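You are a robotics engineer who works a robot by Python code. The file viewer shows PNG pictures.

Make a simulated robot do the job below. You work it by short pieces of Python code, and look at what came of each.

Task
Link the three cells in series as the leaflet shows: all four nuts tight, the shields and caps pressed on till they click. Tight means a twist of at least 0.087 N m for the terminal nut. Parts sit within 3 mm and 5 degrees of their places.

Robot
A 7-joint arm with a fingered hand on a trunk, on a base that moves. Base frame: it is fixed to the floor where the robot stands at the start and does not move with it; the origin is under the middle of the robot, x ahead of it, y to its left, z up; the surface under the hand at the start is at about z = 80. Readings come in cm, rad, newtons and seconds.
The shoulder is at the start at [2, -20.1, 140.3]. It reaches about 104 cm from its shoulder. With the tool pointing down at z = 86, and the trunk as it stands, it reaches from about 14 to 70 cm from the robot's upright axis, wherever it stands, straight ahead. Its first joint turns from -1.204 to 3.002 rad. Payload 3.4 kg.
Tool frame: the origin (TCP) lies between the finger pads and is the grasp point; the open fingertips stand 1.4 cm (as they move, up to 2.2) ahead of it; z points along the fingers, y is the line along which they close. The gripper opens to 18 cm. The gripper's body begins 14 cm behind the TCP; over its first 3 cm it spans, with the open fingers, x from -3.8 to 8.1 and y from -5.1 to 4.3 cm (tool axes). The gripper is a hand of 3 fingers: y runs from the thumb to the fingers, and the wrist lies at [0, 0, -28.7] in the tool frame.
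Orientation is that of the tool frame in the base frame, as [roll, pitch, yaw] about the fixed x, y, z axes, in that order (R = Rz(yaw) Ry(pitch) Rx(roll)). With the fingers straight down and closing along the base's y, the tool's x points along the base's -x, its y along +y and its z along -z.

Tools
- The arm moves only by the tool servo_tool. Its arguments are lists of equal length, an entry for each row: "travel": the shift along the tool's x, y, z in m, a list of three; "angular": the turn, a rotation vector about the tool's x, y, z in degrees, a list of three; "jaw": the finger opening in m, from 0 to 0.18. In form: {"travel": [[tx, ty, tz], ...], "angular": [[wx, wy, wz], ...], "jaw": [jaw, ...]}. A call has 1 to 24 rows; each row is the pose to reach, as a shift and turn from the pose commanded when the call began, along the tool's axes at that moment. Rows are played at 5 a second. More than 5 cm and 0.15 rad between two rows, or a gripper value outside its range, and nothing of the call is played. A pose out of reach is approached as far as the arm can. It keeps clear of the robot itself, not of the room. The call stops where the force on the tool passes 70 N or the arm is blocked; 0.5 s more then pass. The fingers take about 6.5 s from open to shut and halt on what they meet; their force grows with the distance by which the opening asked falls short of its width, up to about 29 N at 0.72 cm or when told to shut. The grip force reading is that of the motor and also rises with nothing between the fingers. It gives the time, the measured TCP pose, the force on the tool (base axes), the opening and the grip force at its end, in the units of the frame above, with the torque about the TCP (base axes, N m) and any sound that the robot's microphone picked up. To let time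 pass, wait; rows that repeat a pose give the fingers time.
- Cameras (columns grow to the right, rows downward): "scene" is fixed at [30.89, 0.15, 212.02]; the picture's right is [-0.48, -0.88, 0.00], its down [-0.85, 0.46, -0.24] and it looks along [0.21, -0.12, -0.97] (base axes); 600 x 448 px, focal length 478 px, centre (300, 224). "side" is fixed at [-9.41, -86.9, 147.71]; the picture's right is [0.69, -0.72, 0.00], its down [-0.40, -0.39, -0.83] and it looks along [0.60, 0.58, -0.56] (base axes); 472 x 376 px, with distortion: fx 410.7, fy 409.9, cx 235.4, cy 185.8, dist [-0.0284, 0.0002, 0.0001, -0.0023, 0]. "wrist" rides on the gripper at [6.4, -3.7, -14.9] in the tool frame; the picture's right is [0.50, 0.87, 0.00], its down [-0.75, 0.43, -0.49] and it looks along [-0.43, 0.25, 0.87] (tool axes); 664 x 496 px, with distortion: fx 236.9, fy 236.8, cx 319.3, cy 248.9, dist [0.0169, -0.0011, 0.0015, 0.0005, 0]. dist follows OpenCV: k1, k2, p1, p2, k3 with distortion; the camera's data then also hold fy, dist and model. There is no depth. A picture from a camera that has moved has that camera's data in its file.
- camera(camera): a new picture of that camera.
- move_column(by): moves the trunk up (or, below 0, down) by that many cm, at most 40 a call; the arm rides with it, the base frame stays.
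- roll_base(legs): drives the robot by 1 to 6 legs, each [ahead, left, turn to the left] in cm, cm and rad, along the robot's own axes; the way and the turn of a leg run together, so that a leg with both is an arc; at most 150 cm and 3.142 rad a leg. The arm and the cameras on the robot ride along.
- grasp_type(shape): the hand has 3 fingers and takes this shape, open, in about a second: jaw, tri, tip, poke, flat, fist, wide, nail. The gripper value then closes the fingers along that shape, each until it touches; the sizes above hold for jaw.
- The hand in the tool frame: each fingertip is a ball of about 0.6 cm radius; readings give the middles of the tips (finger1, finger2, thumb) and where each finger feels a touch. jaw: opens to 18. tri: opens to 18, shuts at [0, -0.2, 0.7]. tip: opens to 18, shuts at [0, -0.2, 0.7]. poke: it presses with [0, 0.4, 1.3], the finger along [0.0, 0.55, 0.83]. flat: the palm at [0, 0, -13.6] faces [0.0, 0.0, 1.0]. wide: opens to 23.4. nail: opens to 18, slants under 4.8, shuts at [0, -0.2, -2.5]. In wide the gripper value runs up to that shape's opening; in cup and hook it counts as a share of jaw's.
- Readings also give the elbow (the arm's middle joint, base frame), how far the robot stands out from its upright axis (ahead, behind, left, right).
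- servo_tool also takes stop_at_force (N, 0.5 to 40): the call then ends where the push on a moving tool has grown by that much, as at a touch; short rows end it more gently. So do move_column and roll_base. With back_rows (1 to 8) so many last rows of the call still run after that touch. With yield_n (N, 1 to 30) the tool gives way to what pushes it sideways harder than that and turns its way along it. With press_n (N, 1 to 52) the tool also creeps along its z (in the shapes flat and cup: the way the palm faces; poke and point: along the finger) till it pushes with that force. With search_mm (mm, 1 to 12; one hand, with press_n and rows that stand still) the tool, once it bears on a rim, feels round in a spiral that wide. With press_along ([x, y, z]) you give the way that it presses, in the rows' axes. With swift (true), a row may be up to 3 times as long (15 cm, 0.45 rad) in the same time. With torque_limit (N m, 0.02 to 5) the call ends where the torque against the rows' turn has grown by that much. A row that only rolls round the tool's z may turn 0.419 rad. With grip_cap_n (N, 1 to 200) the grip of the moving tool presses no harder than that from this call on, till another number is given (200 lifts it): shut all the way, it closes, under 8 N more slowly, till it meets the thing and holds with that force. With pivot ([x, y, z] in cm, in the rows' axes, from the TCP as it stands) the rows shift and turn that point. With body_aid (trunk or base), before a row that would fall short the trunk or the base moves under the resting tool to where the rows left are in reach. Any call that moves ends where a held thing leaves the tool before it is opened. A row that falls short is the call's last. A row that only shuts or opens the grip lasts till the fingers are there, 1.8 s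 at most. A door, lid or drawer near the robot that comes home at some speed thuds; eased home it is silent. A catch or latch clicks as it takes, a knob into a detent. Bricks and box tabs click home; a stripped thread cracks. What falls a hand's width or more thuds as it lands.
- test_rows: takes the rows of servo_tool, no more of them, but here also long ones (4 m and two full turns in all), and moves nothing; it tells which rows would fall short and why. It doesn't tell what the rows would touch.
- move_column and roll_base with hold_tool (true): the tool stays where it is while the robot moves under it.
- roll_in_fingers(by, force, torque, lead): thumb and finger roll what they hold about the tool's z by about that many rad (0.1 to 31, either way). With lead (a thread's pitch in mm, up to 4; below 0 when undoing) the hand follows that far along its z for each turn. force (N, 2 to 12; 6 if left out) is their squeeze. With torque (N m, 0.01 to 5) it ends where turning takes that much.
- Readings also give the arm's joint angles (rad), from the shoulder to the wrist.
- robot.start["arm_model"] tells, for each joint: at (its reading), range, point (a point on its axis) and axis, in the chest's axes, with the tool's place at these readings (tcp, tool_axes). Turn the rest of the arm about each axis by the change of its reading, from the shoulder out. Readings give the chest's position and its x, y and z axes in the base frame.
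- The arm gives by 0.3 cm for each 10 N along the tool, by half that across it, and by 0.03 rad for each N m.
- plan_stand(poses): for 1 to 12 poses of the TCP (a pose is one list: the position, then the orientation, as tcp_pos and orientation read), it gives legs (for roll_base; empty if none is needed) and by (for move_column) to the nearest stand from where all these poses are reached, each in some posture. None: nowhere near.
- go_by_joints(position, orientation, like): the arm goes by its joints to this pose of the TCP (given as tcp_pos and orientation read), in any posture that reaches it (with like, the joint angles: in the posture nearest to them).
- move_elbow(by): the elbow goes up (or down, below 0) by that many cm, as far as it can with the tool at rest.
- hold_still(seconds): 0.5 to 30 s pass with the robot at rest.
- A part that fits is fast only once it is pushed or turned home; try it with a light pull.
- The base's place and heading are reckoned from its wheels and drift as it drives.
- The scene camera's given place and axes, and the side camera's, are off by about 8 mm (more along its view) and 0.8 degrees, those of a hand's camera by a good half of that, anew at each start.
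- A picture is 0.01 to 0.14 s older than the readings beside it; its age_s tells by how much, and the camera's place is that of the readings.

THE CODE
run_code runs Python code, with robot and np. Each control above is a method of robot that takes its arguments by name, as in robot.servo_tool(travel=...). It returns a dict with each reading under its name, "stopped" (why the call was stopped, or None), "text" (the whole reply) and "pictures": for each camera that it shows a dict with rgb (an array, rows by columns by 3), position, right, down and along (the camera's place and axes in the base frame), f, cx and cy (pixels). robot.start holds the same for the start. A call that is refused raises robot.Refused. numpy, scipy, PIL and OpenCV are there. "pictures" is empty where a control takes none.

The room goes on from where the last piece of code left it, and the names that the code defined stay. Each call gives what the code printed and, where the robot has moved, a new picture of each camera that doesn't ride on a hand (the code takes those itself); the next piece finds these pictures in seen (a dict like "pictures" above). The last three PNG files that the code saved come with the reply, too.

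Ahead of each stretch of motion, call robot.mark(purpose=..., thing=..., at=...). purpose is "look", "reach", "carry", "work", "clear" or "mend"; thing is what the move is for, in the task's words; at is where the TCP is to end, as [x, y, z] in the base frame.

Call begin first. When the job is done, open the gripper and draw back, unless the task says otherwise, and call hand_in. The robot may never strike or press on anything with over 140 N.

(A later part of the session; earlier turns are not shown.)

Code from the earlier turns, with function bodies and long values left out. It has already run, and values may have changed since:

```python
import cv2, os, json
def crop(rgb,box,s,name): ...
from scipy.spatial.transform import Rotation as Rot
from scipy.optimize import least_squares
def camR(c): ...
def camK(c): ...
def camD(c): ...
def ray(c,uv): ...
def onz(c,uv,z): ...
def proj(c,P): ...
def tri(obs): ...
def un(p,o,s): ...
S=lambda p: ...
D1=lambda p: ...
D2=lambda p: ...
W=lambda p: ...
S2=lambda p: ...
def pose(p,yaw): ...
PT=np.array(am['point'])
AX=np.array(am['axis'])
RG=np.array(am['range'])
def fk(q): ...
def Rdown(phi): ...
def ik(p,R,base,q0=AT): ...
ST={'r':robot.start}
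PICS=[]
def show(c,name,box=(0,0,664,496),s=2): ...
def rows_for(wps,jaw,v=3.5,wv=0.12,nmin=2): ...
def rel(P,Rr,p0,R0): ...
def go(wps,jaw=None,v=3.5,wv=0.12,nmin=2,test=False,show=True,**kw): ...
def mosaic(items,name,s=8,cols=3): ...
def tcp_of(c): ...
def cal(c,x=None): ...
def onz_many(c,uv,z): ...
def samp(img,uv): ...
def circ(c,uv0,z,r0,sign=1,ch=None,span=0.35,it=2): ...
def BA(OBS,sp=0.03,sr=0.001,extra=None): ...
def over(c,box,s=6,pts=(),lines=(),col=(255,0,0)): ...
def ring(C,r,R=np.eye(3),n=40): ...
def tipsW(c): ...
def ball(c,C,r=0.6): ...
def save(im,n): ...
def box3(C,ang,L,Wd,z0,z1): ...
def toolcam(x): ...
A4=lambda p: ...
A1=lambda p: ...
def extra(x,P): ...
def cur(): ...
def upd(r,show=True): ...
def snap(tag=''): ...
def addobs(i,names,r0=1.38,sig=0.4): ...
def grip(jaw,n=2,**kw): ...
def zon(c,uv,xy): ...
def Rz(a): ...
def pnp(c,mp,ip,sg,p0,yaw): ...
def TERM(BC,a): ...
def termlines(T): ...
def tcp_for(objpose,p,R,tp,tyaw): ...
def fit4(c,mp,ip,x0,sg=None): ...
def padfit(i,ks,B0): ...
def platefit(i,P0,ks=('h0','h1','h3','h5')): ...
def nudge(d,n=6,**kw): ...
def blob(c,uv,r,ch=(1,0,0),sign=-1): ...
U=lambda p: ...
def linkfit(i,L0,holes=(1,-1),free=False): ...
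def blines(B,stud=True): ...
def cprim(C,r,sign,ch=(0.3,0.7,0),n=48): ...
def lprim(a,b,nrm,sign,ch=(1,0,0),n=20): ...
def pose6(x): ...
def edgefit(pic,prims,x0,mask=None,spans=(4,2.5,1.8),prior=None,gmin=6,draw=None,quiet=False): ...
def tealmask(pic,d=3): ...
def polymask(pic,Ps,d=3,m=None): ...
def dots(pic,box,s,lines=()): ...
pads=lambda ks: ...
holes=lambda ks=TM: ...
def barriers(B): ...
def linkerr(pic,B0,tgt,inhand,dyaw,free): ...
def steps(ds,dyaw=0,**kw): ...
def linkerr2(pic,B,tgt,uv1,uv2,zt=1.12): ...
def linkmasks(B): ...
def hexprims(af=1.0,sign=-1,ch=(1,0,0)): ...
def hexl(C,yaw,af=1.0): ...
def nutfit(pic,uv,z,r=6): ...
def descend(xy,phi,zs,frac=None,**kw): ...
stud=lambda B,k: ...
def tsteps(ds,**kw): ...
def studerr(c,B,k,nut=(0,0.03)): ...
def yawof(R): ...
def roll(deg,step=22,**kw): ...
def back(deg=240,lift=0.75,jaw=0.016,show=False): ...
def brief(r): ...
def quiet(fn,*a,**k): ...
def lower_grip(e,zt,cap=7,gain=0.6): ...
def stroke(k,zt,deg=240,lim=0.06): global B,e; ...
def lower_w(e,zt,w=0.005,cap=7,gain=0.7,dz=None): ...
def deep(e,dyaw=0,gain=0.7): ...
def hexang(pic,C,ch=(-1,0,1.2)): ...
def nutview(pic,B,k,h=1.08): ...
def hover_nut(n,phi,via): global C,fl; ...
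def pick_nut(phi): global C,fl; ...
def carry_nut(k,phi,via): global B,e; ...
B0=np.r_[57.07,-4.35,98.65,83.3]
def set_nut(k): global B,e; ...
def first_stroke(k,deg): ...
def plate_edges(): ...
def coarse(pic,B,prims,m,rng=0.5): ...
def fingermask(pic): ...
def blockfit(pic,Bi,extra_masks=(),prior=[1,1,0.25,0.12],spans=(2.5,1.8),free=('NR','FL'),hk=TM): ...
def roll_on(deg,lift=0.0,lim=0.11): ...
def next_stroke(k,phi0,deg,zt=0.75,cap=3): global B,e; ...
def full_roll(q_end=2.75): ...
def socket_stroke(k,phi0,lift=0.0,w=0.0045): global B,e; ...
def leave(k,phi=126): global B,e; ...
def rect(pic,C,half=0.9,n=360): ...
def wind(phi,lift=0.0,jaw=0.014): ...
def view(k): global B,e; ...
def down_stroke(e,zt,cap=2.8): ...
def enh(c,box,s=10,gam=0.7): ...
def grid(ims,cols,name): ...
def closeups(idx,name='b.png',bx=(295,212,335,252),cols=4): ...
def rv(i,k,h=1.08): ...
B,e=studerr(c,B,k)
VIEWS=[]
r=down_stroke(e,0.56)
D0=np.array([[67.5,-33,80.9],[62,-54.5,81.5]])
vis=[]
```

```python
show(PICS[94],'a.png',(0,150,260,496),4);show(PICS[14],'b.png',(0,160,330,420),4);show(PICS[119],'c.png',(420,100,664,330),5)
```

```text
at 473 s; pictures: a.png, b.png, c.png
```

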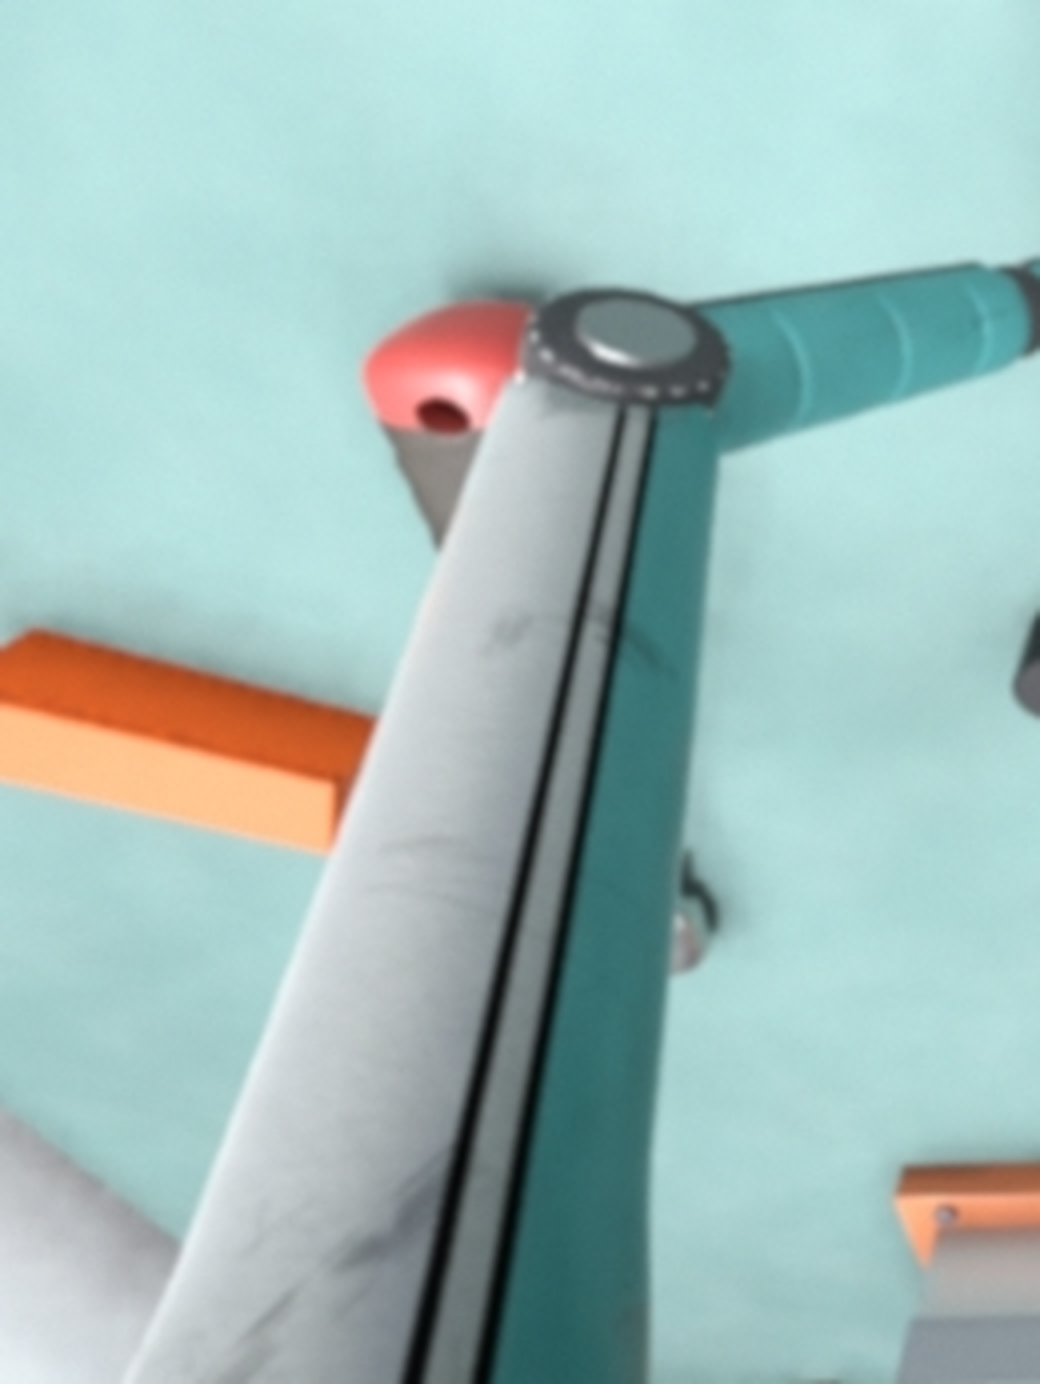

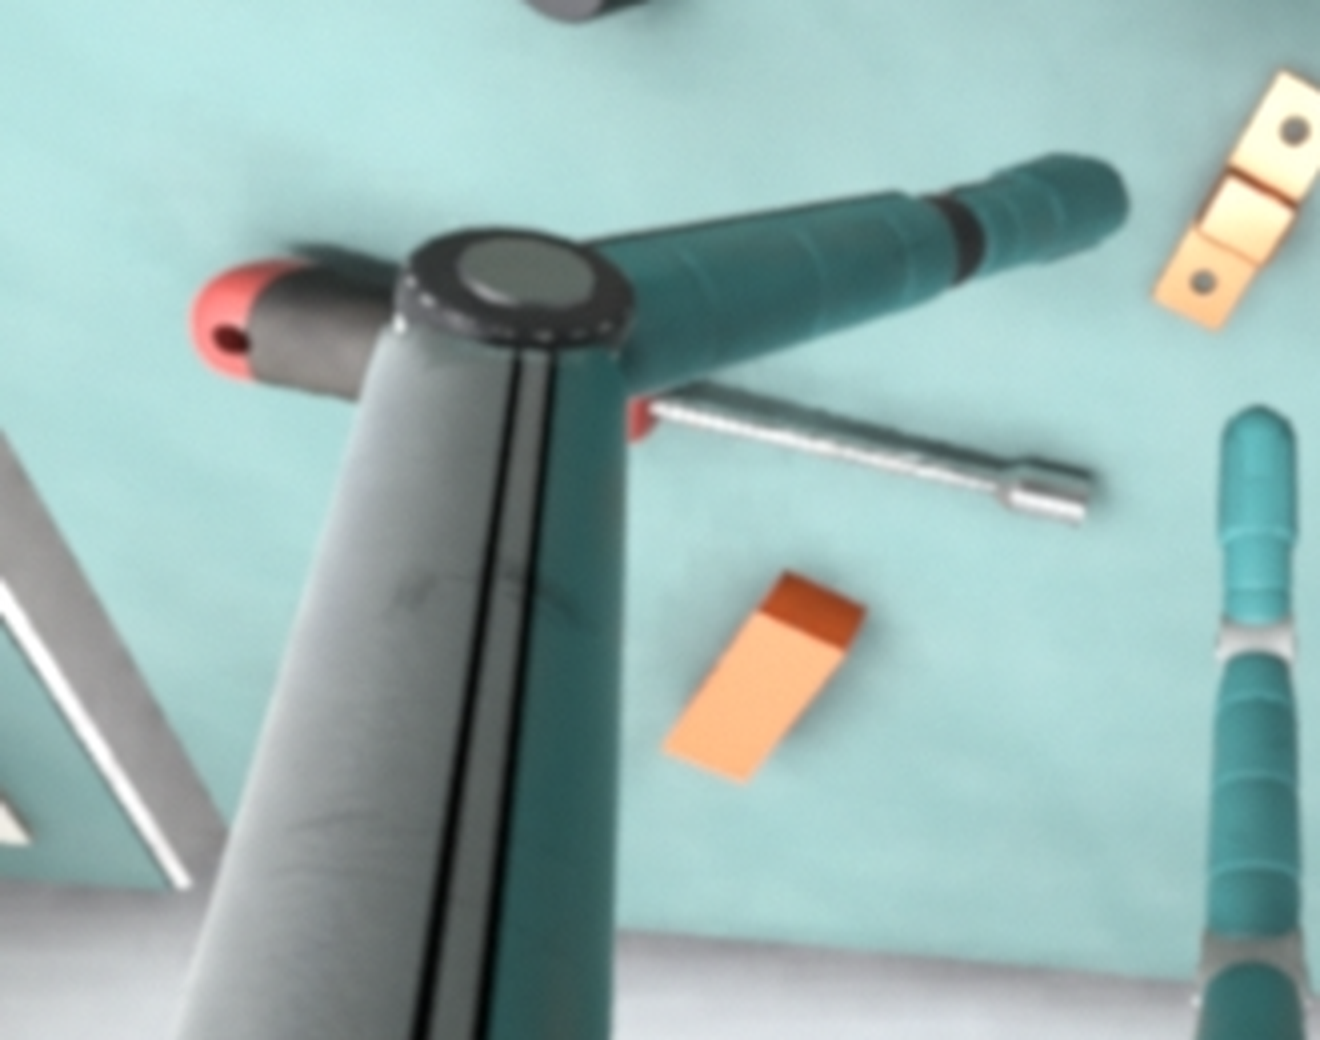

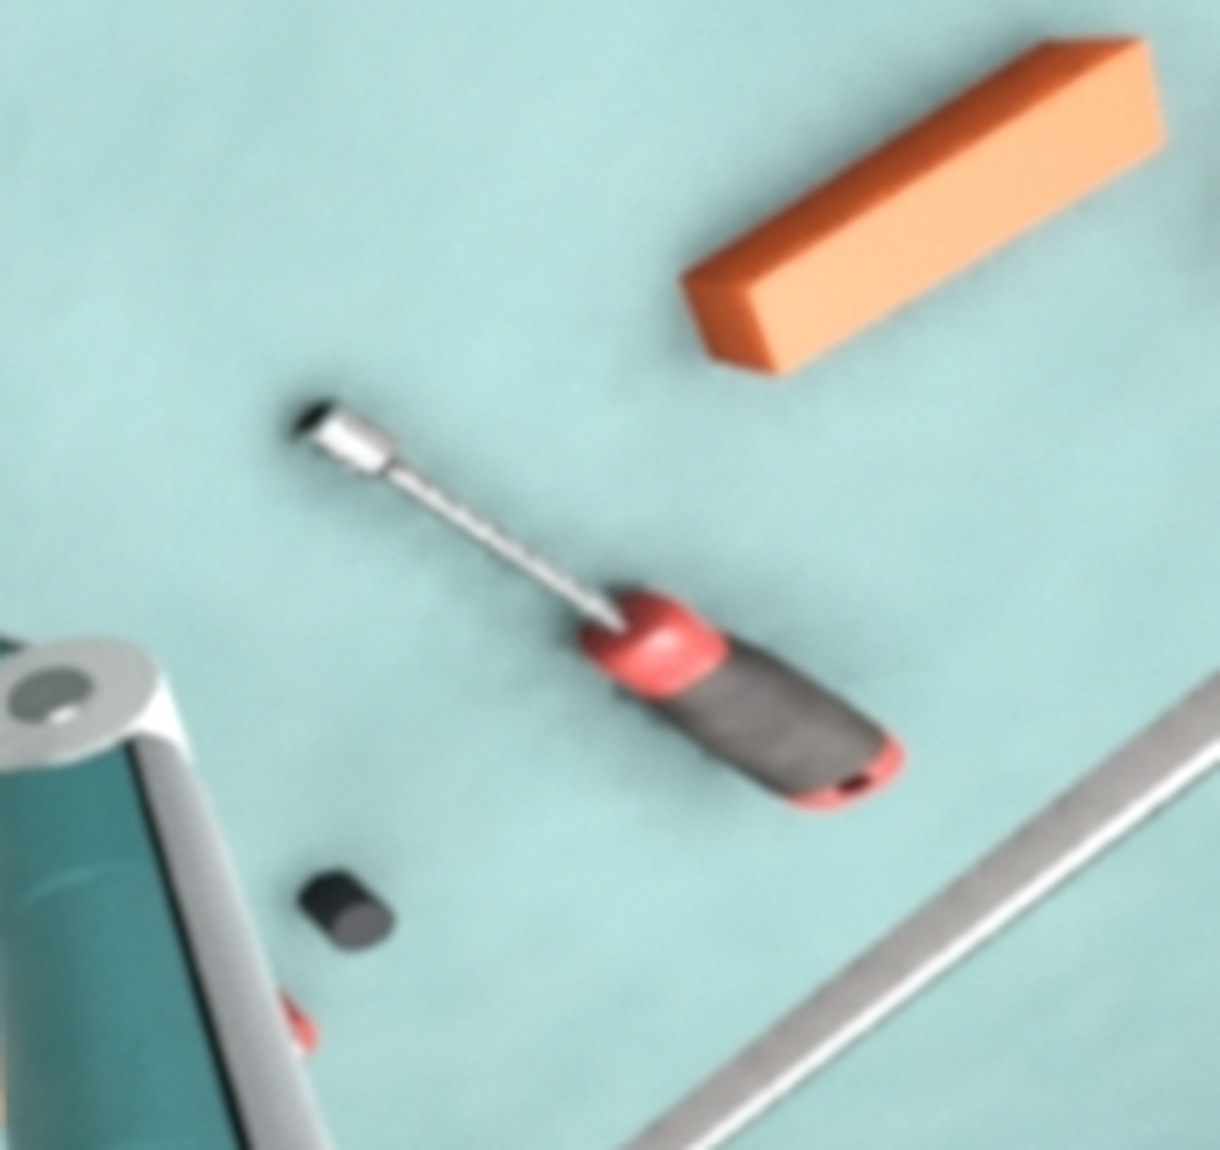

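```python
U=lambda uv,box,s:((uv[0]+0.5)/s+box[0]-0.5,(uv[1]+0.5)/s+box[1]-0.5)
c14,c94,c119=cal(PICS[14]),cal(PICS[94]),cal(PICS[119])
print('hole',tri([(c14,U((230,338),(0,160),4)),(c94,U((443,415),(0,150),4)),(c119,U((853,783),(420,100),5))]))
print('tip',tri([(c14,U((1088,495),(0,160),4)),(c119,U((315,420),(420,100),5))]))
print('neck',tri([(c14,U((1000,476),(0,160),4)),(c119,U((388,465),(420,100),5))]))
print('root',tri([(c14,U((652,398),(0,160),4)),(c119,U((617,620),(420,100),5))]))
S0=tri([(c14,U((1088,495),(0,160),4)),(c119,U((315,420),(420,100),5))])[0]
L=[]
for i,c in enumerate(PICS):
    cc=cal(c);Q=(S0-cc['position'])@camR(cc)
    if Q[2]<3 or np.abs(Q[:2]/Q[2]).max()>1.5: continue
    uv=proj(cc,S0)[0]
    if 10<uv[0]<654 and 10<uv[1]<486:
        d=cc['position']-S0;n=np.linalg.norm(d);L.append((i,uv.round(),round(Q[2]),round(d@[0.25,0.97,0]/n,2)))
print(sorted(L,key=lambda l:-l[3]/l[2]**2)[:24])
ims=[]
for i,uv,_,_ in sorted(L,key=lambda l:-l[3]/l[2]**2)[:12]+[l for l in L if l[0] in (14,15,16,18)]:
    u,v=uv.astype(int);im=enh(PICS[i],(u-18,v-18,u+18,v+18),10,0.6);cv2.putText(im,str(i),(5,20),0,0.7,(255,0,0),2);ims.append(im)
grid(ims,4,'a.png')
```

```text
hole (array([ 61.525, -53.922,  83.103]), [0.1, 0.07, 0.14])
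tip (array([ 67.15 , -33.061,  80.882]), [0.06, 0.06])
neck (array([ 66.517, -35.736,  80.983]), [0.08, 0.08])
root (array([ 64.037, -45.273,  81.234]), [0.06, 0.06])
[(54, array([639.,  18.]), 26, np.float64(0.63)), (102, array([534.,  12.]), 25, np.float64(0.58)), (53, array([633.,  22.]), 26, np.float64(0.62)), (99, array([530.,  15.]), 26, np.float64(0.57)), (100, array([530.,  16.]), 26, np.float64(0.57)), (101, array([532.,  13.]), 26, np.float64(0.57)), (104, array([527.,  11.]), 26, np.float64(0.57)), (106, array([528.,  13.]), 26, np.float64(0.57)), (108, array([530.,  12.]), 26, np.float64(0.57)), (98, array([527.,  15.]), 26, np.float64(0.56)), (105, array([526.,  15.]), 26, np.float64(0.56)), (107, array([525.,  17.]), 26, np.float64(0.56)), (90, array([586.,  29.]), 27, np.float64(0.55)), (97, array([520.,  16.]), 27, np.float64(0.55)), (118, array([475.,  12.]), 25, np.float64(0.47)), (86, array([573.,  36.]), 28, np.float64(0.55)), (117, array([473.,  17.]), 26, np.float64(0.47)), (120, array([472.,  19.]), 26, np.float64(0.47)), (121, array([473.,  23.]), 26, np.float64(0.47)), (122, array([473.,  23.]), 26, np.float64(0.47)), (123, array([472.,  17.]), 26, np.float64(0.47)), (124, array([474.,  19.]), 26, np.float64(0.47)), (116, array([470.,  18.]), 26, np.float64(0.46)), (115, array([462.,  19.]), 27, np.float64(0.45))]
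at 473 s; pictures: a.png
```

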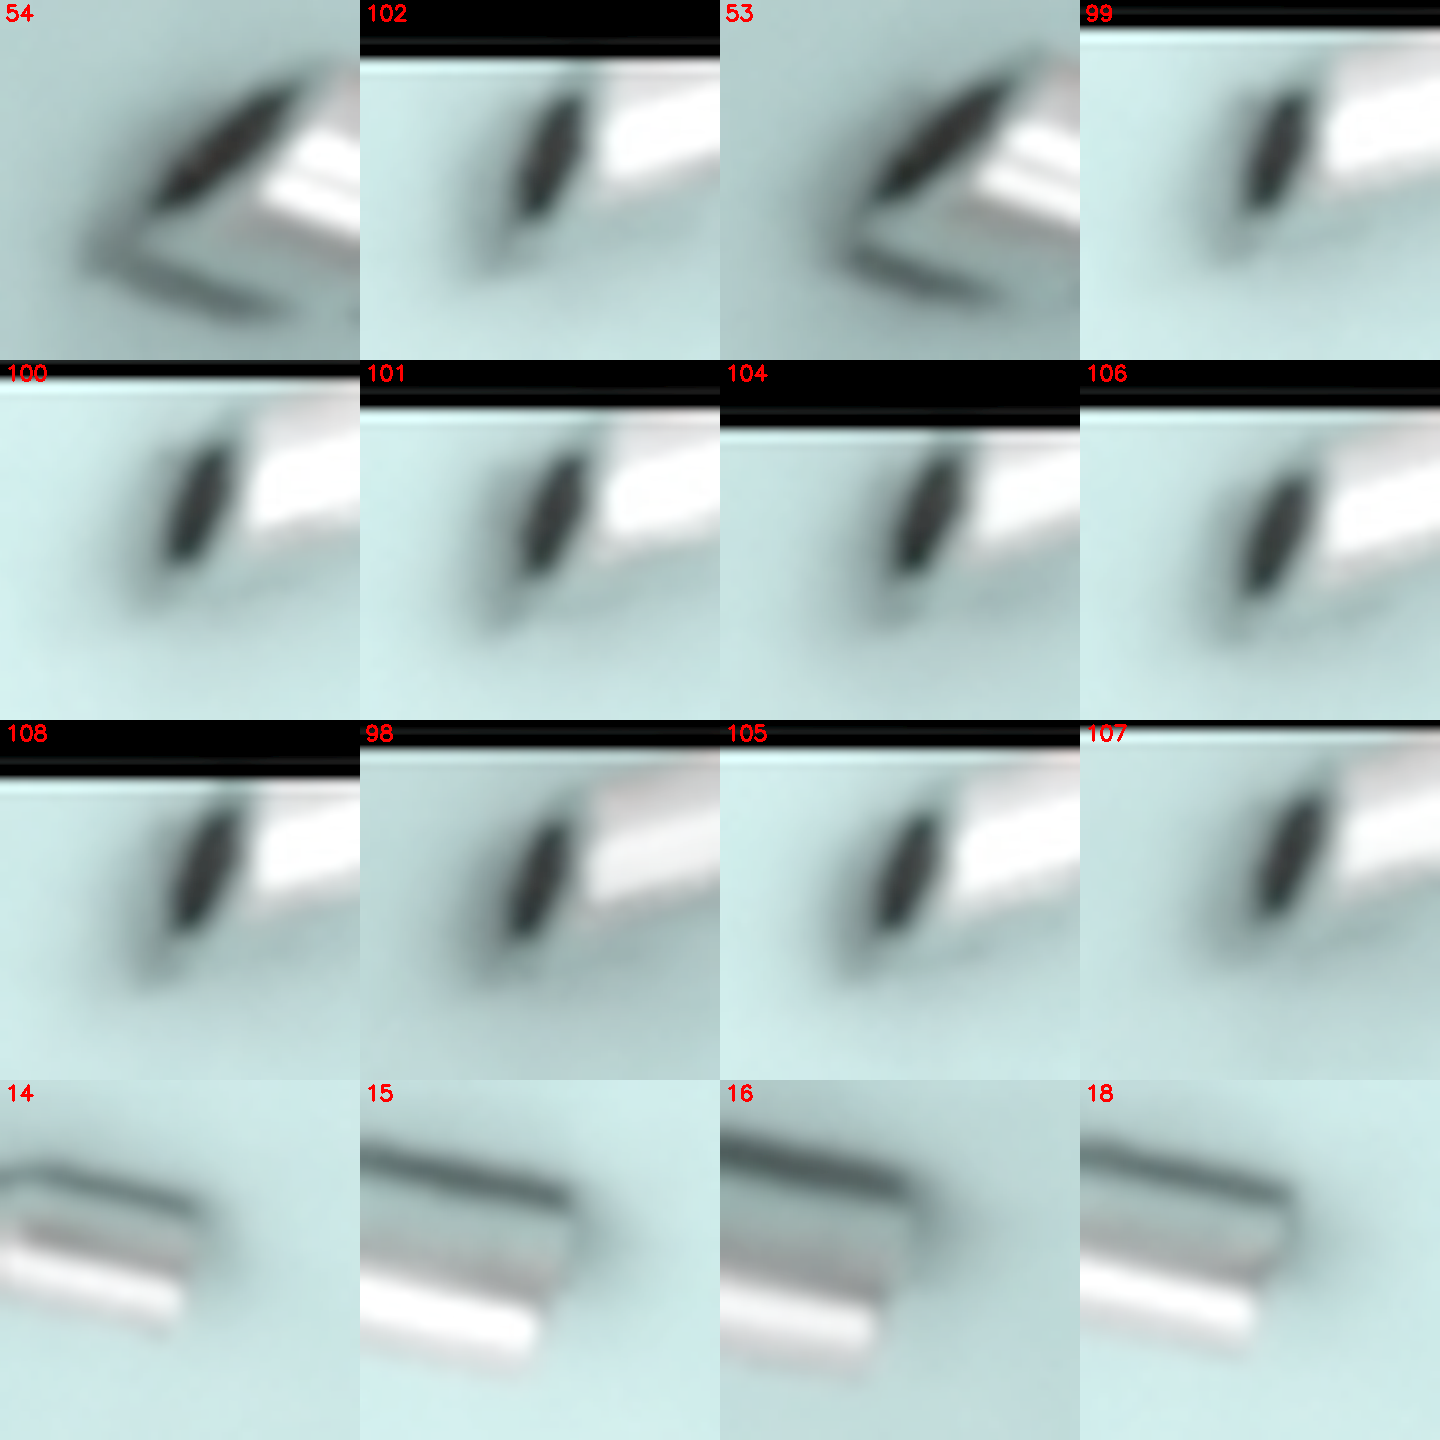

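```python
ax=np.array([67.15-64.037,-33.061+45.273,80.882-81.234]);ax/=np.linalg.norm(ax);print(ax,np.degrees(np.arctan2(ax[1],ax[0])))
ux=np.cross([0,0,1],ax);ux/=np.linalg.norm(ux);uz=np.cross(ax,ux)
def face(i,half=1.5,n=300):
    cc=cal(PICS[i]);g=cv2.GaussianBlur(PICS[i]['rgb'][...,1].astype(float),(0,0),0.5);uv=proj(cc,S0)[0];u,v=np.round(uv).astype(int)
    v0=max(0,v-12);sub=g[v0:v+13,u-12:u+13];w=np.clip(sub.min()+35-sub,0,None);yy,xx=np.indices(sub.shape);cu=((w*xx).sum()/w.sum()+u-12,(w*yy).sum()/w.sum()+v0)
    o,d=ray(cc,cu);Cc=o+d*((S0-o)@ax)/(d@ax)
    s_=np.linspace(-half,half,n);X,Y=np.meshgrid(s_,-s_);P=Cc+X.ravel()[:,None]*ux+Y.ravel()[:,None]*uz
    m=proj(cc,P).reshape(n,n,2).astype(np.float32);return cv2.remap(PICS[i]['rgb'].astype(np.float32),m[...,0],m[...,1],cv2.INTER_CUBIC)
groups=[[53,54,86,90],list(range(97,103))+list(range(104,109)),[115,116,117,118,120,121,122,123,124],[103,119,44,46,48,55,59],[33,34,35,36],[23,24,25,26]]
ims=[]
for g in groups:
    A=np.mean([face(i) for i in g if i in [l[0] for l in L]] or [np.zeros((300,300,3))],0);im=(255*(np.clip(A,0,255)/255)**0.6).astype(np.uint8)
    cs,_=cv2.findContours((A[...,1]<A[...,1].min()+45).astype(np.uint8),cv2.RETR_LIST,cv2.CHAIN_APPROX_NONE);cv2.drawContours(im,cs,-1,(255,0,0),1);cv2.circle(im,(150,150),58,(0,255,0),1);ims.append(im)
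grid(ims,3,'a.png');show(PICS[16],'b.png',(60,260,330,420),5)
```

```text
[ 0.247  0.969 -0.028] 75.69911787427976
at 473 s; pictures: a.png, b.png
```

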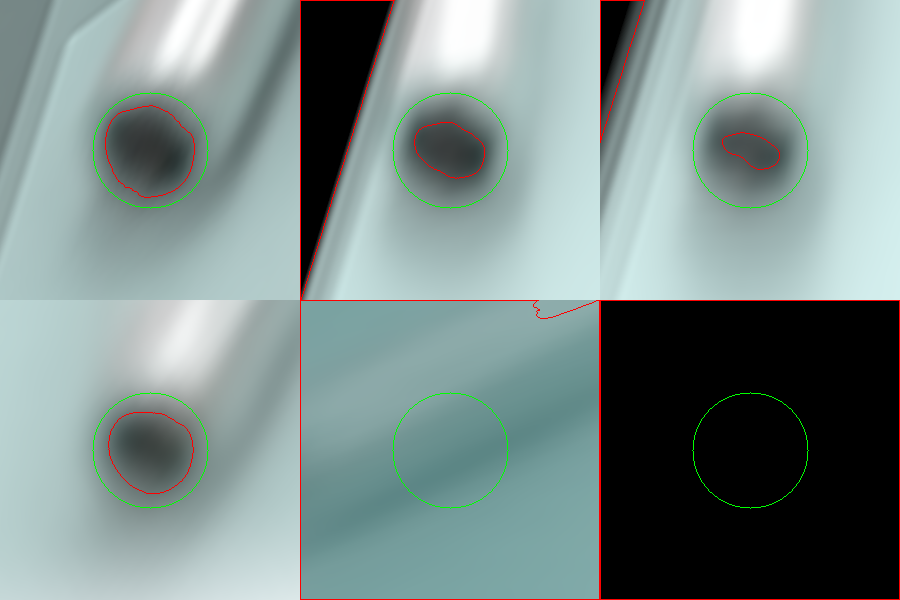

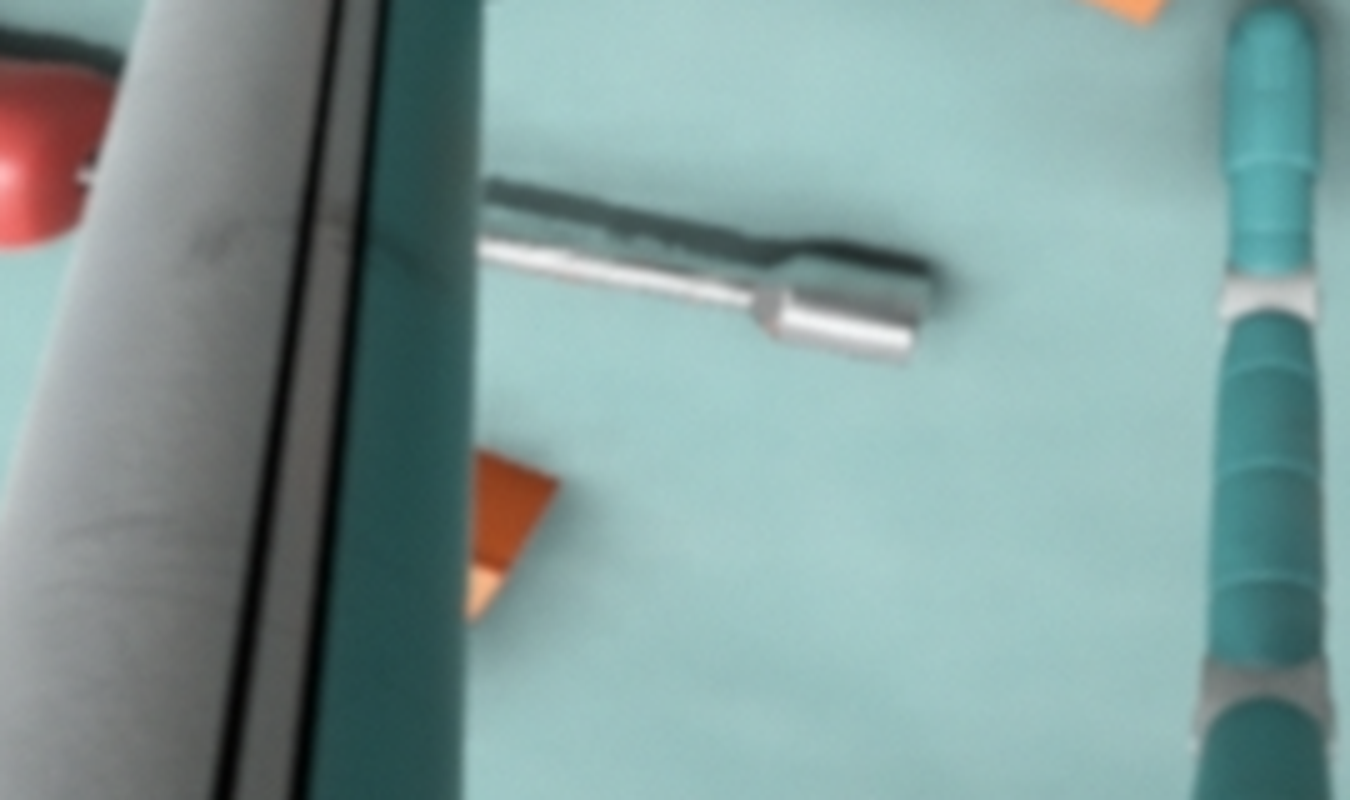

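```python
print(RG.round(2).tolist());print(PT.round(1).tolist());print(AX.round(2).tolist())
def Rh(psi):
    z=np.array([np.cos(np.radians(psi)),np.sin(np.radians(psi)),0]);x=np.array([0,0,1.]);return np.c_[x,np.cross(z,x),z]
def ik2(p,R,base,q0,we=0.02,ez=-2):
    pc=np.array(p)-np.array(base[:3])
    def f(q):
        a,b,pts=fk(q);return np.r_[a-pc,30*Rot.from_matrix(b@R.T).as_rotvec(),0.15*(q-q0),we*0.1*(pts[3][2]-ez)]
    s=least_squares(f,np.clip(q0,RG[:,0]+.02,RG[:,1]-.02),bounds=(RG[:,0],RG[:,1]))
    return s.x,np.linalg.norm(s.fun[:6]),fk(s.x)[2][3]+base[:3]
G=S0-17*ax;G[2]=82.3;print(G)
qn=np.array(ST['r']['joint angles'])
np.set_printoptions(precision=2,suppress=True,linewidth=200)
for base in ([9,-21,127],[9,-21,138],[4,5,127],[4,5,138]):
    print('== chest',base)
    q,er,el=ik2(G,Rdown(255.7),[base[0],base[1],127],np.r_[qn[:6],-2.4]);print('pick',q,round(er,2),el)
    for k in ('NM','FM'):
        qq=np.r_[q[:4],0.3,-1.2,-1.6]
        for psi in range(130,-41,-20):
            qq,er,el=ik2(stud(B0,k)+[0,0,17.3],Rh(psi),base,qq);print(k,psi,qq,round(er,2),el)
```

```text
[[-1.15, 2.97], [-0.4, 2.57], [-2.57, 2.57], [0.03, 2.51], [-2.86, 2.86], [-2.01, 2.01], [-3.0, 3.0]]
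[[1.9, -11.7, 0.1], [1.9, -19.2, 0.2], [-1.5, -30.2, 0.5], [-6.4, -56.9, 1.5], [5.4, -56.4, 2.2], [30.4, -55.2, 3.1], [30.4, -55.3, -2.4]]
[[0.0, -1.0, 0.01], [-0.08, -0.01, -1.0], [-0.3, -0.95, 0.03], [-0.05, 0.05, 1.0], [0.95, 0.31, 0.04], [0.31, -0.95, 0.01], [0.0, -0.01, -1.0]]
[ 62.952 -49.527  82.3  ]
== chest [9, -21, 127]
pick [ 1.1   0.97 -1.39  1.84  1.26 -1.44 -2.02] 0.0 [ 32.95 -70.11 116.72]
NM 130 [ 1.08  0.37 -0.96  1.5   2.57 -1.38  0.35] 0.0 [ 44.31 -51.87 111.74]
NM 110 [ 1.02  0.62 -1.    1.9   2.49 -0.88  0.44] 0.0 [ 39.88 -60.34 111.52]
NM 90 [ 1.22  0.83 -1.34  2.24  2.42 -0.22  0.53] 0.0 [ 37.78 -66.46 118.34]
NM 70 [ 1.52  0.81 -1.69  2.45  2.84  0.44  0.18] 0.0 [ 39.8  -65.74 125.6 ]
NM 50 [ 1.39  0.6  -1.65  2.51  2.86  1.02  0.02] 2.85 [ 43.8  -59.44 121.03]
NM 30 [ 1.36  0.21 -1.66  2.51  2.86  1.8  -0.09] 2.09 [ 48.3  -44.99 118.87]
NM 10 [ 0.88  0.01 -1.44  2.46  2.42  2.01 -0.65] 0.0 [ 40.87 -37.71 102.97]
NM -10 [ 0.59 -0.22 -1.41  2.22  1.91  2.01 -0.89] 0.0 [ 31.68 -28.75  96.72]
NM -30 [ 0.44 -0.4  -1.36  1.93  1.57  2.01 -0.89] 1.27 [ 26.11 -22.47  96.44]
FM 130 [ 1.18  0.06 -0.61  0.82  2.27 -1.84  0.3 ] 0.0 [ 47.47 -40.6  114.82]
FM 110 [ 0.92  0.3  -0.61  1.45  2.2  -1.34  0.51] 0.0 [ 42.21 -49.99 106.83]
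FM 90 [ 0.76  0.48 -0.65  1.9   1.94 -0.85  0.78] 0.0 [ 36.84 -56.43 103.64]
FM 70 [ 0.46  0.34 -0.56  2.21  1.1  -0.78  1.3 ] 0.0 [ 29.76 -51.52  95.45]
FM 50 [ 0.22  0.01 -0.6   2.33  0.36 -0.92  1.49] 0.0 [ 21.75 -38.89  90.15]
FM 30 [-0.02 -0.34 -0.73  2.26 -0.29 -0.86  1.5 ] 0.0 [ 12.47 -25.62  91.46]
FM 10 [-0.05 -0.4  -0.87  2.02 -1.07 -0.81  2.08] 0.0 [ 11.19 -23.13  92.55]
FM -10 [ 0.18 -0.4  -0.99  1.73 -1.41 -1.25  2.52] 0.0 [ 18.93 -22.9   93.61]
FM -30 [ 0.66 -0.4  -1.24  1.37 -1.16 -1.93  2.78] 0.0 [ 32.74 -22.53 100.69]
== chest [9, -21, 138]
pick [ 1.1   0.97 -1.39  1.84  1.26 -1.44 -2.02] 0.0 [ 32.95 -70.11 116.72]
NM 130 [ 0.94  0.32 -0.96  1.38  2.45 -1.47  0.19] 0.0 [ 42.1  -49.95 117.64]
NM 110 [ 0.82  0.56 -0.98  1.78  2.4  -0.97  0.27] 0.0 [ 36.97 -58.47 116.34]
NM 90 [ 0.83  0.76 -1.17  2.12  2.28 -0.37  0.37] 0.0 [ 33.83 -64.66 119.03]
NM 70 [ 0.06  0.39 -0.68  2.38  0.92 -0.63  1.15] 0.01 [ 15.72 -53.22 102.15]
NM 50 [-0.3  -0.01 -0.7   2.44  0.31 -0.69  1.14] 0.0 [  1.89 -38.12 100.7 ]
NM 30 [-0.67 -0.38 -0.82  2.34 -0.09 -0.45  0.95] 0.0 [ -9.   -23.85 109.42]
NM 10 [-0.33 -0.14 -1.01  1.98 -1.57 -0.74  2.66] 0.01 [  0.2  -32.46 101.9 ]
NM -10 [-0.31 -0.34 -1.03  1.72 -1.88 -1.08  2.87] 0.0 [  1.86 -24.98 103.87]
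NM -30 [ 0.22 -0.4  -1.32  1.36 -1.52 -1.88  2.91] 0.01 [ 19.3  -22.51 104.9 ]
FM 130 [ 1.14 -0.1  -0.39  0.47  1.9  -2.01  0.02] 0.01 [ 46.86 -35.36 124.98]
FM 110 [ 0.7   0.08 -0.31  1.33  1.87 -1.61  0.41] 0.0 [ 37.97 -42.32 110.74]
FM 90 [ 0.42  0.1  -0.26  1.78  1.62 -1.29  0.61] 0.0 [ 29.48 -43.52 104.5 ]
FM 70 [ 0.17 -0.01 -0.27  2.08  1.18 -1.08  0.79] 0.0 [ 20.52 -39.18 100.8 ]
FM 50 [-0.08 -0.29 -0.35  2.23  0.64 -0.96  0.83] 0.0 [ 11.07 -28.35 101.43]
FM 30 [-0.27 -0.4  -0.59  2.16 -0.02 -0.58  1.12] 0.0 [  4.34 -23.73 103.88]
FM 10 [-0.27 -0.4  -0.69  1.85 -1.37 -0.42  2.4 ] 0.01 [  4.01 -23.51 104.06]
FM -10 [-0.07 -0.4  -0.83  1.59 -1.71 -0.97  2.83] 0.0 [ 10.69 -23.21 103.51]
FM -30 [ 0.39 -0.4  -1.14  1.22 -1.39 -1.72  2.98] 0.0 [ 25.25 -22.68 106.91]
== chest [4, 5, 127]
pick [ 1.15  1.01 -1.34  1.18  1.42 -1.37 -2.73] 0.0 [ 27.16 -45.28 118.66]
NM 130 [ 1.21  0.72 -1.05  1.24  2.85 -1.85  0.16] 0.0 [ 35.13 -37.68 117.97]
NM 110 [ 1.08  0.99 -0.99  1.58  2.86 -1.43  0.15] 0.0 [ 27.38 -44.92 117.94]
NM 90 [ 0.85  1.22 -0.82  1.91  2.86 -0.98  0.15] 0.0 [ 19.   -49.53 118.75]
NM 70 [ 0.41  1.39 -0.46  2.23  2.86 -0.49  0.14] 0.0 [ 11.92 -51.79 120.75]
NM 50 [ 0.01  1.47 -0.15  2.51  2.86  0.07  0.11] 0.35 [  9.12 -52.45 123.09]
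NM 30 [ 0.05  1.23 -0.29  2.51  2.86  0.35 -0.15] 6.4 [  9.66 -50.3  114.02]
NM 10 [-0.24  0.21 -0.2   2.51  2.86  0.52 -1.18] 8.87 [ -0.15 -21.91  89.84]
NM -10 [-0.48 -0.4  -0.21  2.51  2.86  0.33 -1.77] 6.17 [-7.42  1.23 94.39]
NM -30 [ 0.5   0.17 -1.1   2.51  1.85  2.01 -0.97] 1.02 [ 25.55 -18.23  94.19]
FM 130 [ 1.41  0.51 -1.24  0.7   2.86 -2.01  0.04] 4.29 [ 40.73 -30.22 122.67]
FM 110 [ 1.33  0.68 -1.17  0.92  2.86 -1.72  0.07] 0.0 [ 37.08 -36.08 120.87]
FM 90 [ 1.17  0.98 -1.09  1.44  2.86 -1.18  0.12] 0.0 [ 28.49 -44.53 119.4 ]
FM 70 [ 1.04  1.19 -1.03  1.84  2.86 -0.63  0.14] 0.0 [ 21.29 -48.92 120.22]
FM 50 [ 1.1   1.31 -1.18  2.17  2.86 -0.04  0.15] 0.0 [ 17.76 -50.67 122.74]
FM 30 [ 1.6   1.24 -1.77  2.42  2.86  0.67  0.2 ] 0.01 [ 21.29 -49.61 127.27]
FM 10 [ 1.43  1.   -1.66  2.5   2.86  1.34  0.08] 1.54 [ 29.12 -44.86 123.77]
FM -10 [ 1.17  0.69 -1.33  2.44  2.86  1.85 -0.22] 0.0 [ 35.24 -36.5  115.68]
FM -30 [ 0.8   0.34 -1.02  2.28  2.34  2.01 -0.67] 0.0 [ 33.72 -24.52 102.48]
== chest [4, 5, 138]
pick [ 1.15  1.01 -1.34  1.18  1.42 -1.37 -2.73] 0.0 [ 27.16 -45.28 118.66]
NM 130 [ 1.06  0.64 -1.02  1.1   2.69 -1.92  0.  ] 0.0 [ 35.07 -35.04 123.85]
NM 110 [ 0.93  0.91 -1.01  1.46  2.77 -1.48 -0.02] 0.0 [ 27.57 -43.01 124.36]
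NM 90 [ 0.76  1.14 -0.95  1.78  2.86 -1.02 -0.09] 0.0 [ 19.87 -48.18 126.32]
NM 70 [ 0.28  1.25 -0.55  2.09  2.86 -0.56 -0.13] 0.0 [ 12.28 -50.32 126.13]
NM 50 [-0.14  1.23 -0.23  2.36  2.86 -0.07 -0.22] 0.0 [  7.1  -50.28 124.48]
NM 30 [-0.27  0.99 -0.21  2.51  2.86  0.36 -0.47] 0.98 [  3.26 -46.12 116.62]
NM 10 [-0.43  0.31 -0.16  2.51  2.86  0.44 -1.1 ] 2.48 [ -6.6  -25.75 103.53]
NM -10 [-0.64 -0.38 -0.2   2.51  2.8   0.3  -1.66] 0.0 [-12.8    0.49 107.76]
NM -30 [-0.5  -0.4  -0.61  2.41  1.5   0.75 -0.76] 0.0 [ -8.44   2.33 106.37]
FM 130 [ 1.33  0.45 -1.38  0.59  2.83 -2.01 -0.18] 5.41 [ 40.98 -28.19 130.16]
FM 110 [ 1.25  0.56 -1.29  0.68  2.86 -1.82 -0.15] 0.0 [ 38.72 -32.04 128.42]
FM 90 [ 1.04  0.9  -1.13  1.29  2.86 -1.24 -0.08] 0.0 [ 29.3  -42.51 126.27]
FM 70 [ 0.79  1.09 -0.95  1.71  2.86 -0.71 -0.08] 0.0 [ 21.53 -47.13 125.46]
FM 50 [ 0.52  1.16 -0.76  2.03  2.86 -0.16 -0.12] 0.0 [ 16.6  -48.67 124.48]
FM 30 [ 0.39  1.09 -0.71  2.27  2.82  0.42 -0.2 ] 0.0 [ 15.58 -47.49 121.18]
FM 10 [ 0.35  0.86 -0.74  2.38  2.69  0.96 -0.35] 0.0 [ 17.31 -42.03 113.97]
FM -10 [ 0.36  0.55 -0.83  2.35  2.41  1.38 -0.5 ] 0.0 [ 19.97 -32.41 107.18]
FM -30 [ 0.43  0.28 -0.92  2.17  2.1   1.7  -0.57] 0.0 [ 23.47 -22.47 104.81]
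at 473 s; pictures: none, as the robot has not moved
```

```python
np.set_printoptions(precision=3,suppress=True,linewidth=200)
robot.mark(purpose='reach',thing='nut driver',at=[63,-49.5,82.3])
p,R=cur()
r=go([(p+[0,0,3],140)],jaw=0.03,show=False);brief(r)
r=upd(robot.roll_base(legs=[[10.2,-32.8,0]]))
if not r['stopped']:
    c=snap('standC');show(c,'a.png')
    wps=[((65,-48,94),225),((G[0],G[1],87.5),255.7)]
    go(wps,jaw=0.05,test=True)
```

```text
t 474.4 F [-0.2, 0.1, 0.4] T [0.0, 0.02, -0.04] w 2.92 g 0.0 q7 -0.003 elb 124.8 stop None []
time: 477.2; tcp_pos: [73.08, -42.53, 104.27]; ft_force: [0.6, 0.5, -0.1]; torque: [-0.01, 0.01, 0.03]; gripper_width: 2.92; grasp_force: 0.1; shape: tip; fingertips: [[1.87, 1.09, 0.69], [-1.84, 1.08, 0.7], [-0.06, -2.13, 0.76]]; joint angles: [1.492, 0.675, -1.258, 1.569, 1.484, -1.819, -0.002]; elbow: [43.03, -62.48, 124.98] 
--
pic 126 standC [ 73.065 -42.629 104.331] [179.899  -0.051 140.328]
19 every row is in reach
fingertips at the last pose, as now bent (base frame): [[61.5, -51.1, 86.8], [62.5, -47.4, 86.8], [65.1, -50.0, 86.7]]
at 477 s; pictures: scene, side, a.png
```

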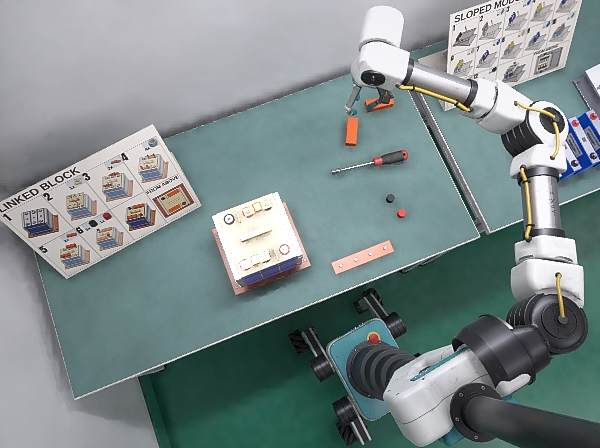

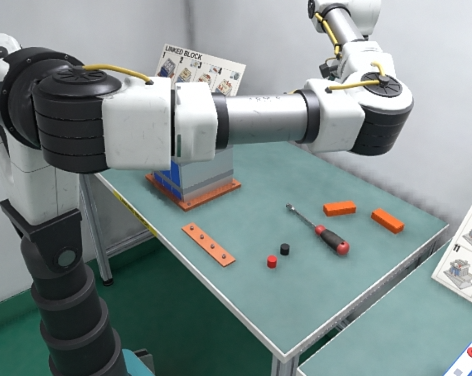

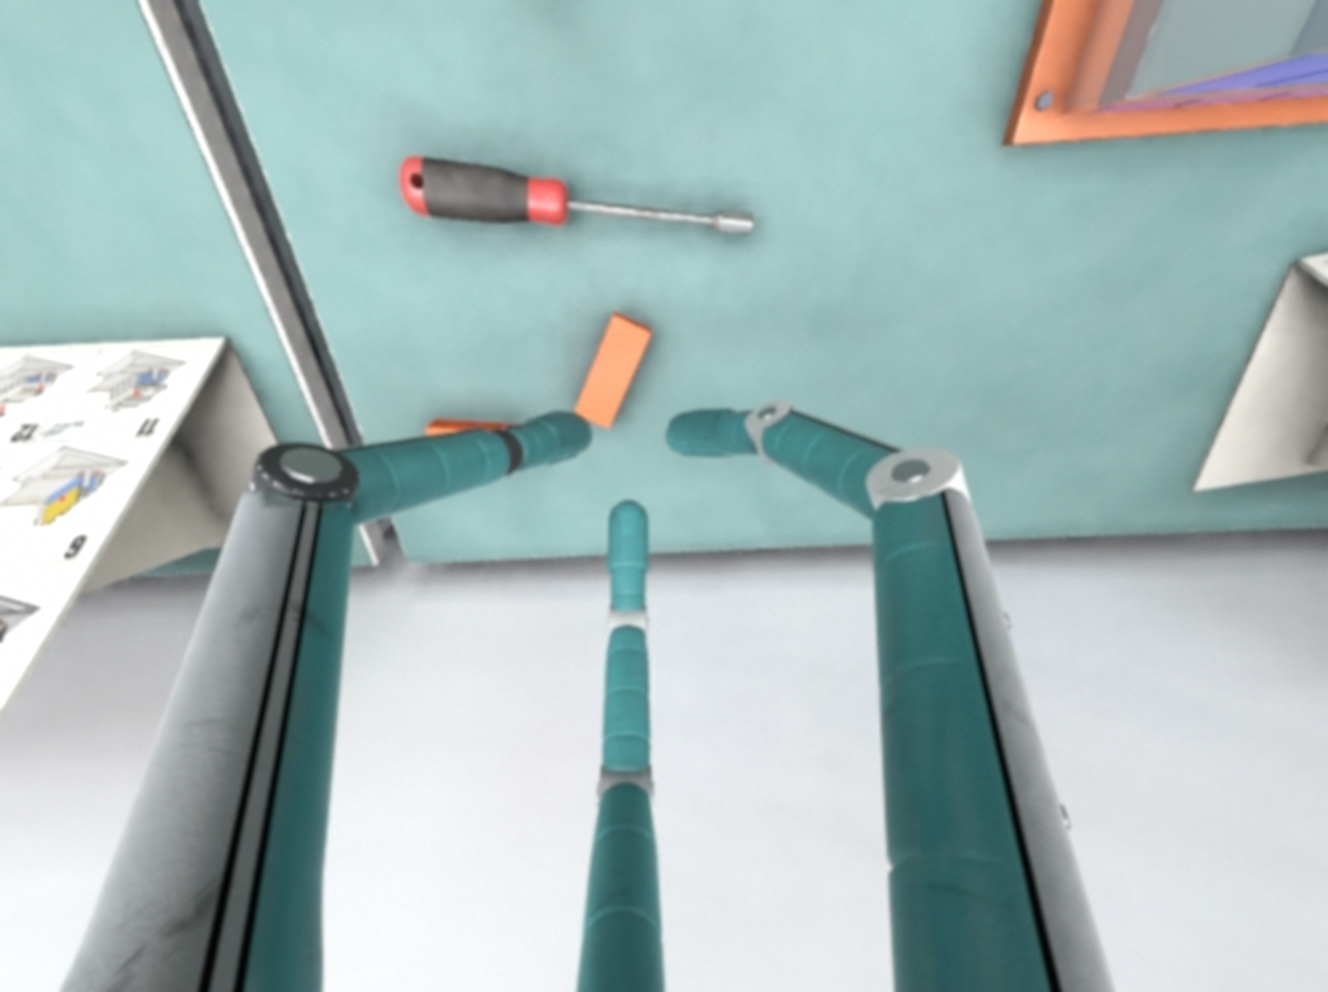

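```python
c=PICS[126];cc=cal(c)
T=onz(cc,W(754,224) if W.__code__.co_argcount==2 else W((754,224)),80.88);print('tip',T)
def along(pic,T,ax,s0=-2,s1=25,half=3,k=50):
    cc=cal(pic);n=np.cross(ax,cc['position']-T);n/=np.linalg.norm(n)
    X,Y=np.meshgrid(np.arange(s0,s1,1/k),np.arange(-half,half,1/k));P=T-X.ravel()[:,None]*ax+Y.ravel()[:,None]*n
    m=proj(cc,P).reshape(*X.shape,2).astype(np.float32);im=cv2.remap(pic['rgb'],m[...,0],m[...,1],cv2.INTER_CUBIC)
    for s in range(int(np.ceil(s0)),int(s1)):
        cv2.line(im,(int((s-s0)*k),0),(int((s-s0)*k),25),(0,0,255),1);cv2.putText(im,str(s),(int((s-s0)*k)+2,20),0,0.5,(0,0,255),1)
        for y in (-1.5,0,1.5): cv2.drawMarker(im,(int((s-s0)*k),int((half+y)*k)),(0,0,255),0,5,1)
    return im
ims=[along(PICS[126],T,ax),along(PICS[119],S0,ax),along(PICS[14],S0,ax),along(PICS[16],S0,ax)]
grid(ims,1,'a.png');print(ST['r']['robot x, y, heading'],ST['r']['chest position'])
```

```text
tip [ 67.075 -33.037  80.88 ]
[8.0, -21.02, 0.007] [9.33, -21.36, 127.07]
at 477 s; pictures: a.png
```

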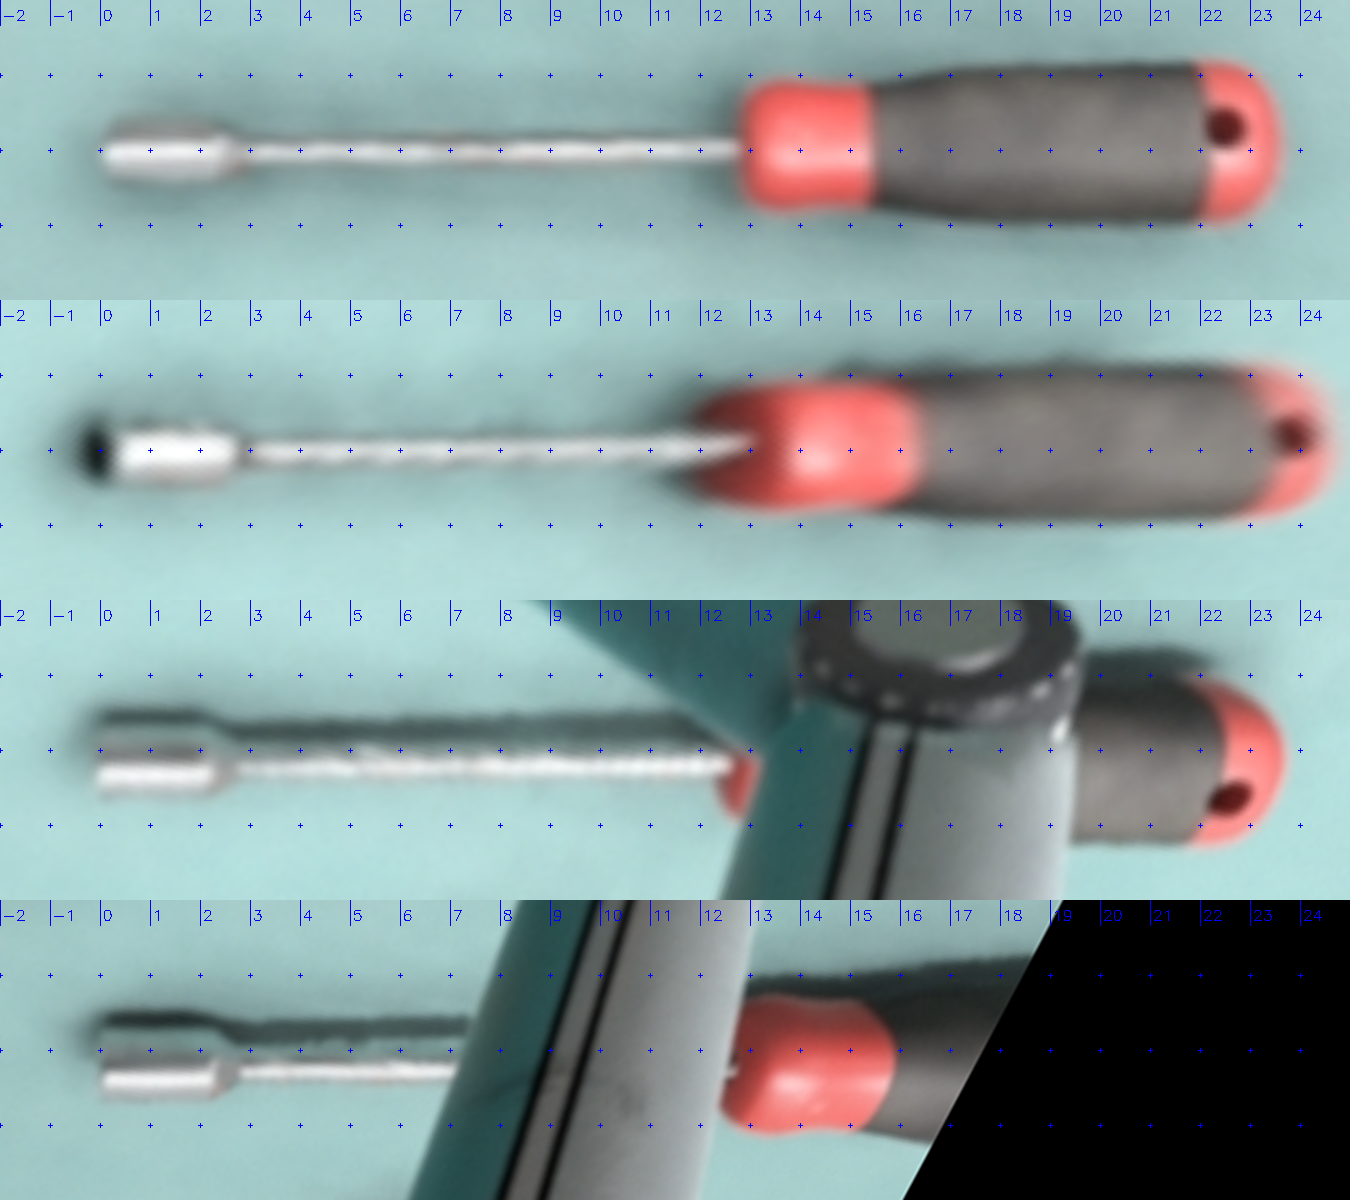

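```python
az=np.radians(75.4);ax=np.array([np.cos(az),np.sin(az),-0.04]);ax/=np.linalg.norm(ax)
SG=18.8;Gc=T-SG*ax;print(Gc)
xt=-ax;yt=np.cross([0,0,-1],xt);yt/=np.linalg.norm(yt);RD=np.c_[xt,yt,np.cross(xt,yt)]
PD=Gc-RD@[0,-0.65,0.58];print(PD)
r=go([((65.5,-48.5,94),222),(PD+[0,0,4],RD)],jaw=0.066,wv=0.135,show=False);brief(r);print(r['fingertips'])
c=snap('driverhover')
def dlines(T,ax,pic):
    cc=cal(pic);n=np.cross(ax,cc['position']-T);n/=np.linalg.norm(n);b=np.cross(ax,n)
    pr=np.array([(0,.75),(2.3,.75),(2.8,.37),(12.7,.37),(12.7,0.9),(13.4,1.3),(15.4,1.25),(17.3,1.52),(22,1.58)])
    Ls=[T-pr[:,:1]*ax+sg*pr[:,1:]*n for sg in (1,-1)];th=np.linspace(0,2*np.pi,40)[:,None]
    for s,r_ in ((0,.75),(2.3,.75),(15.4,1.25),(22,1.58)): Ls.append(T-s*ax+r_*(np.cos(th)*n+np.sin(th)*b))
    return Ls
save(over(c,(160,120,420,380),5,(),dlines(T,ax,c)),'a.png')
```

```text
[ 62.34  -51.215  81.631]
[ 61.717 -51.029  82.211]
t 481.2 F [0.6, 0.2, -0.5] T [0.02, 0.0, -0.02] w 6.47 g 0.1 q7 -1.957 elb 119.52 stop None []
[[3.39, 2.01, 0.73], [-3.37, 1.86, 0.62], [-0.05, -3.91, 0.81]]
pic 127 driverhover [ 61.787 -51.086  86.215] [-179.906   -2.339 -104.556]
at 481 s; pictures: scene, side, a.png
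```

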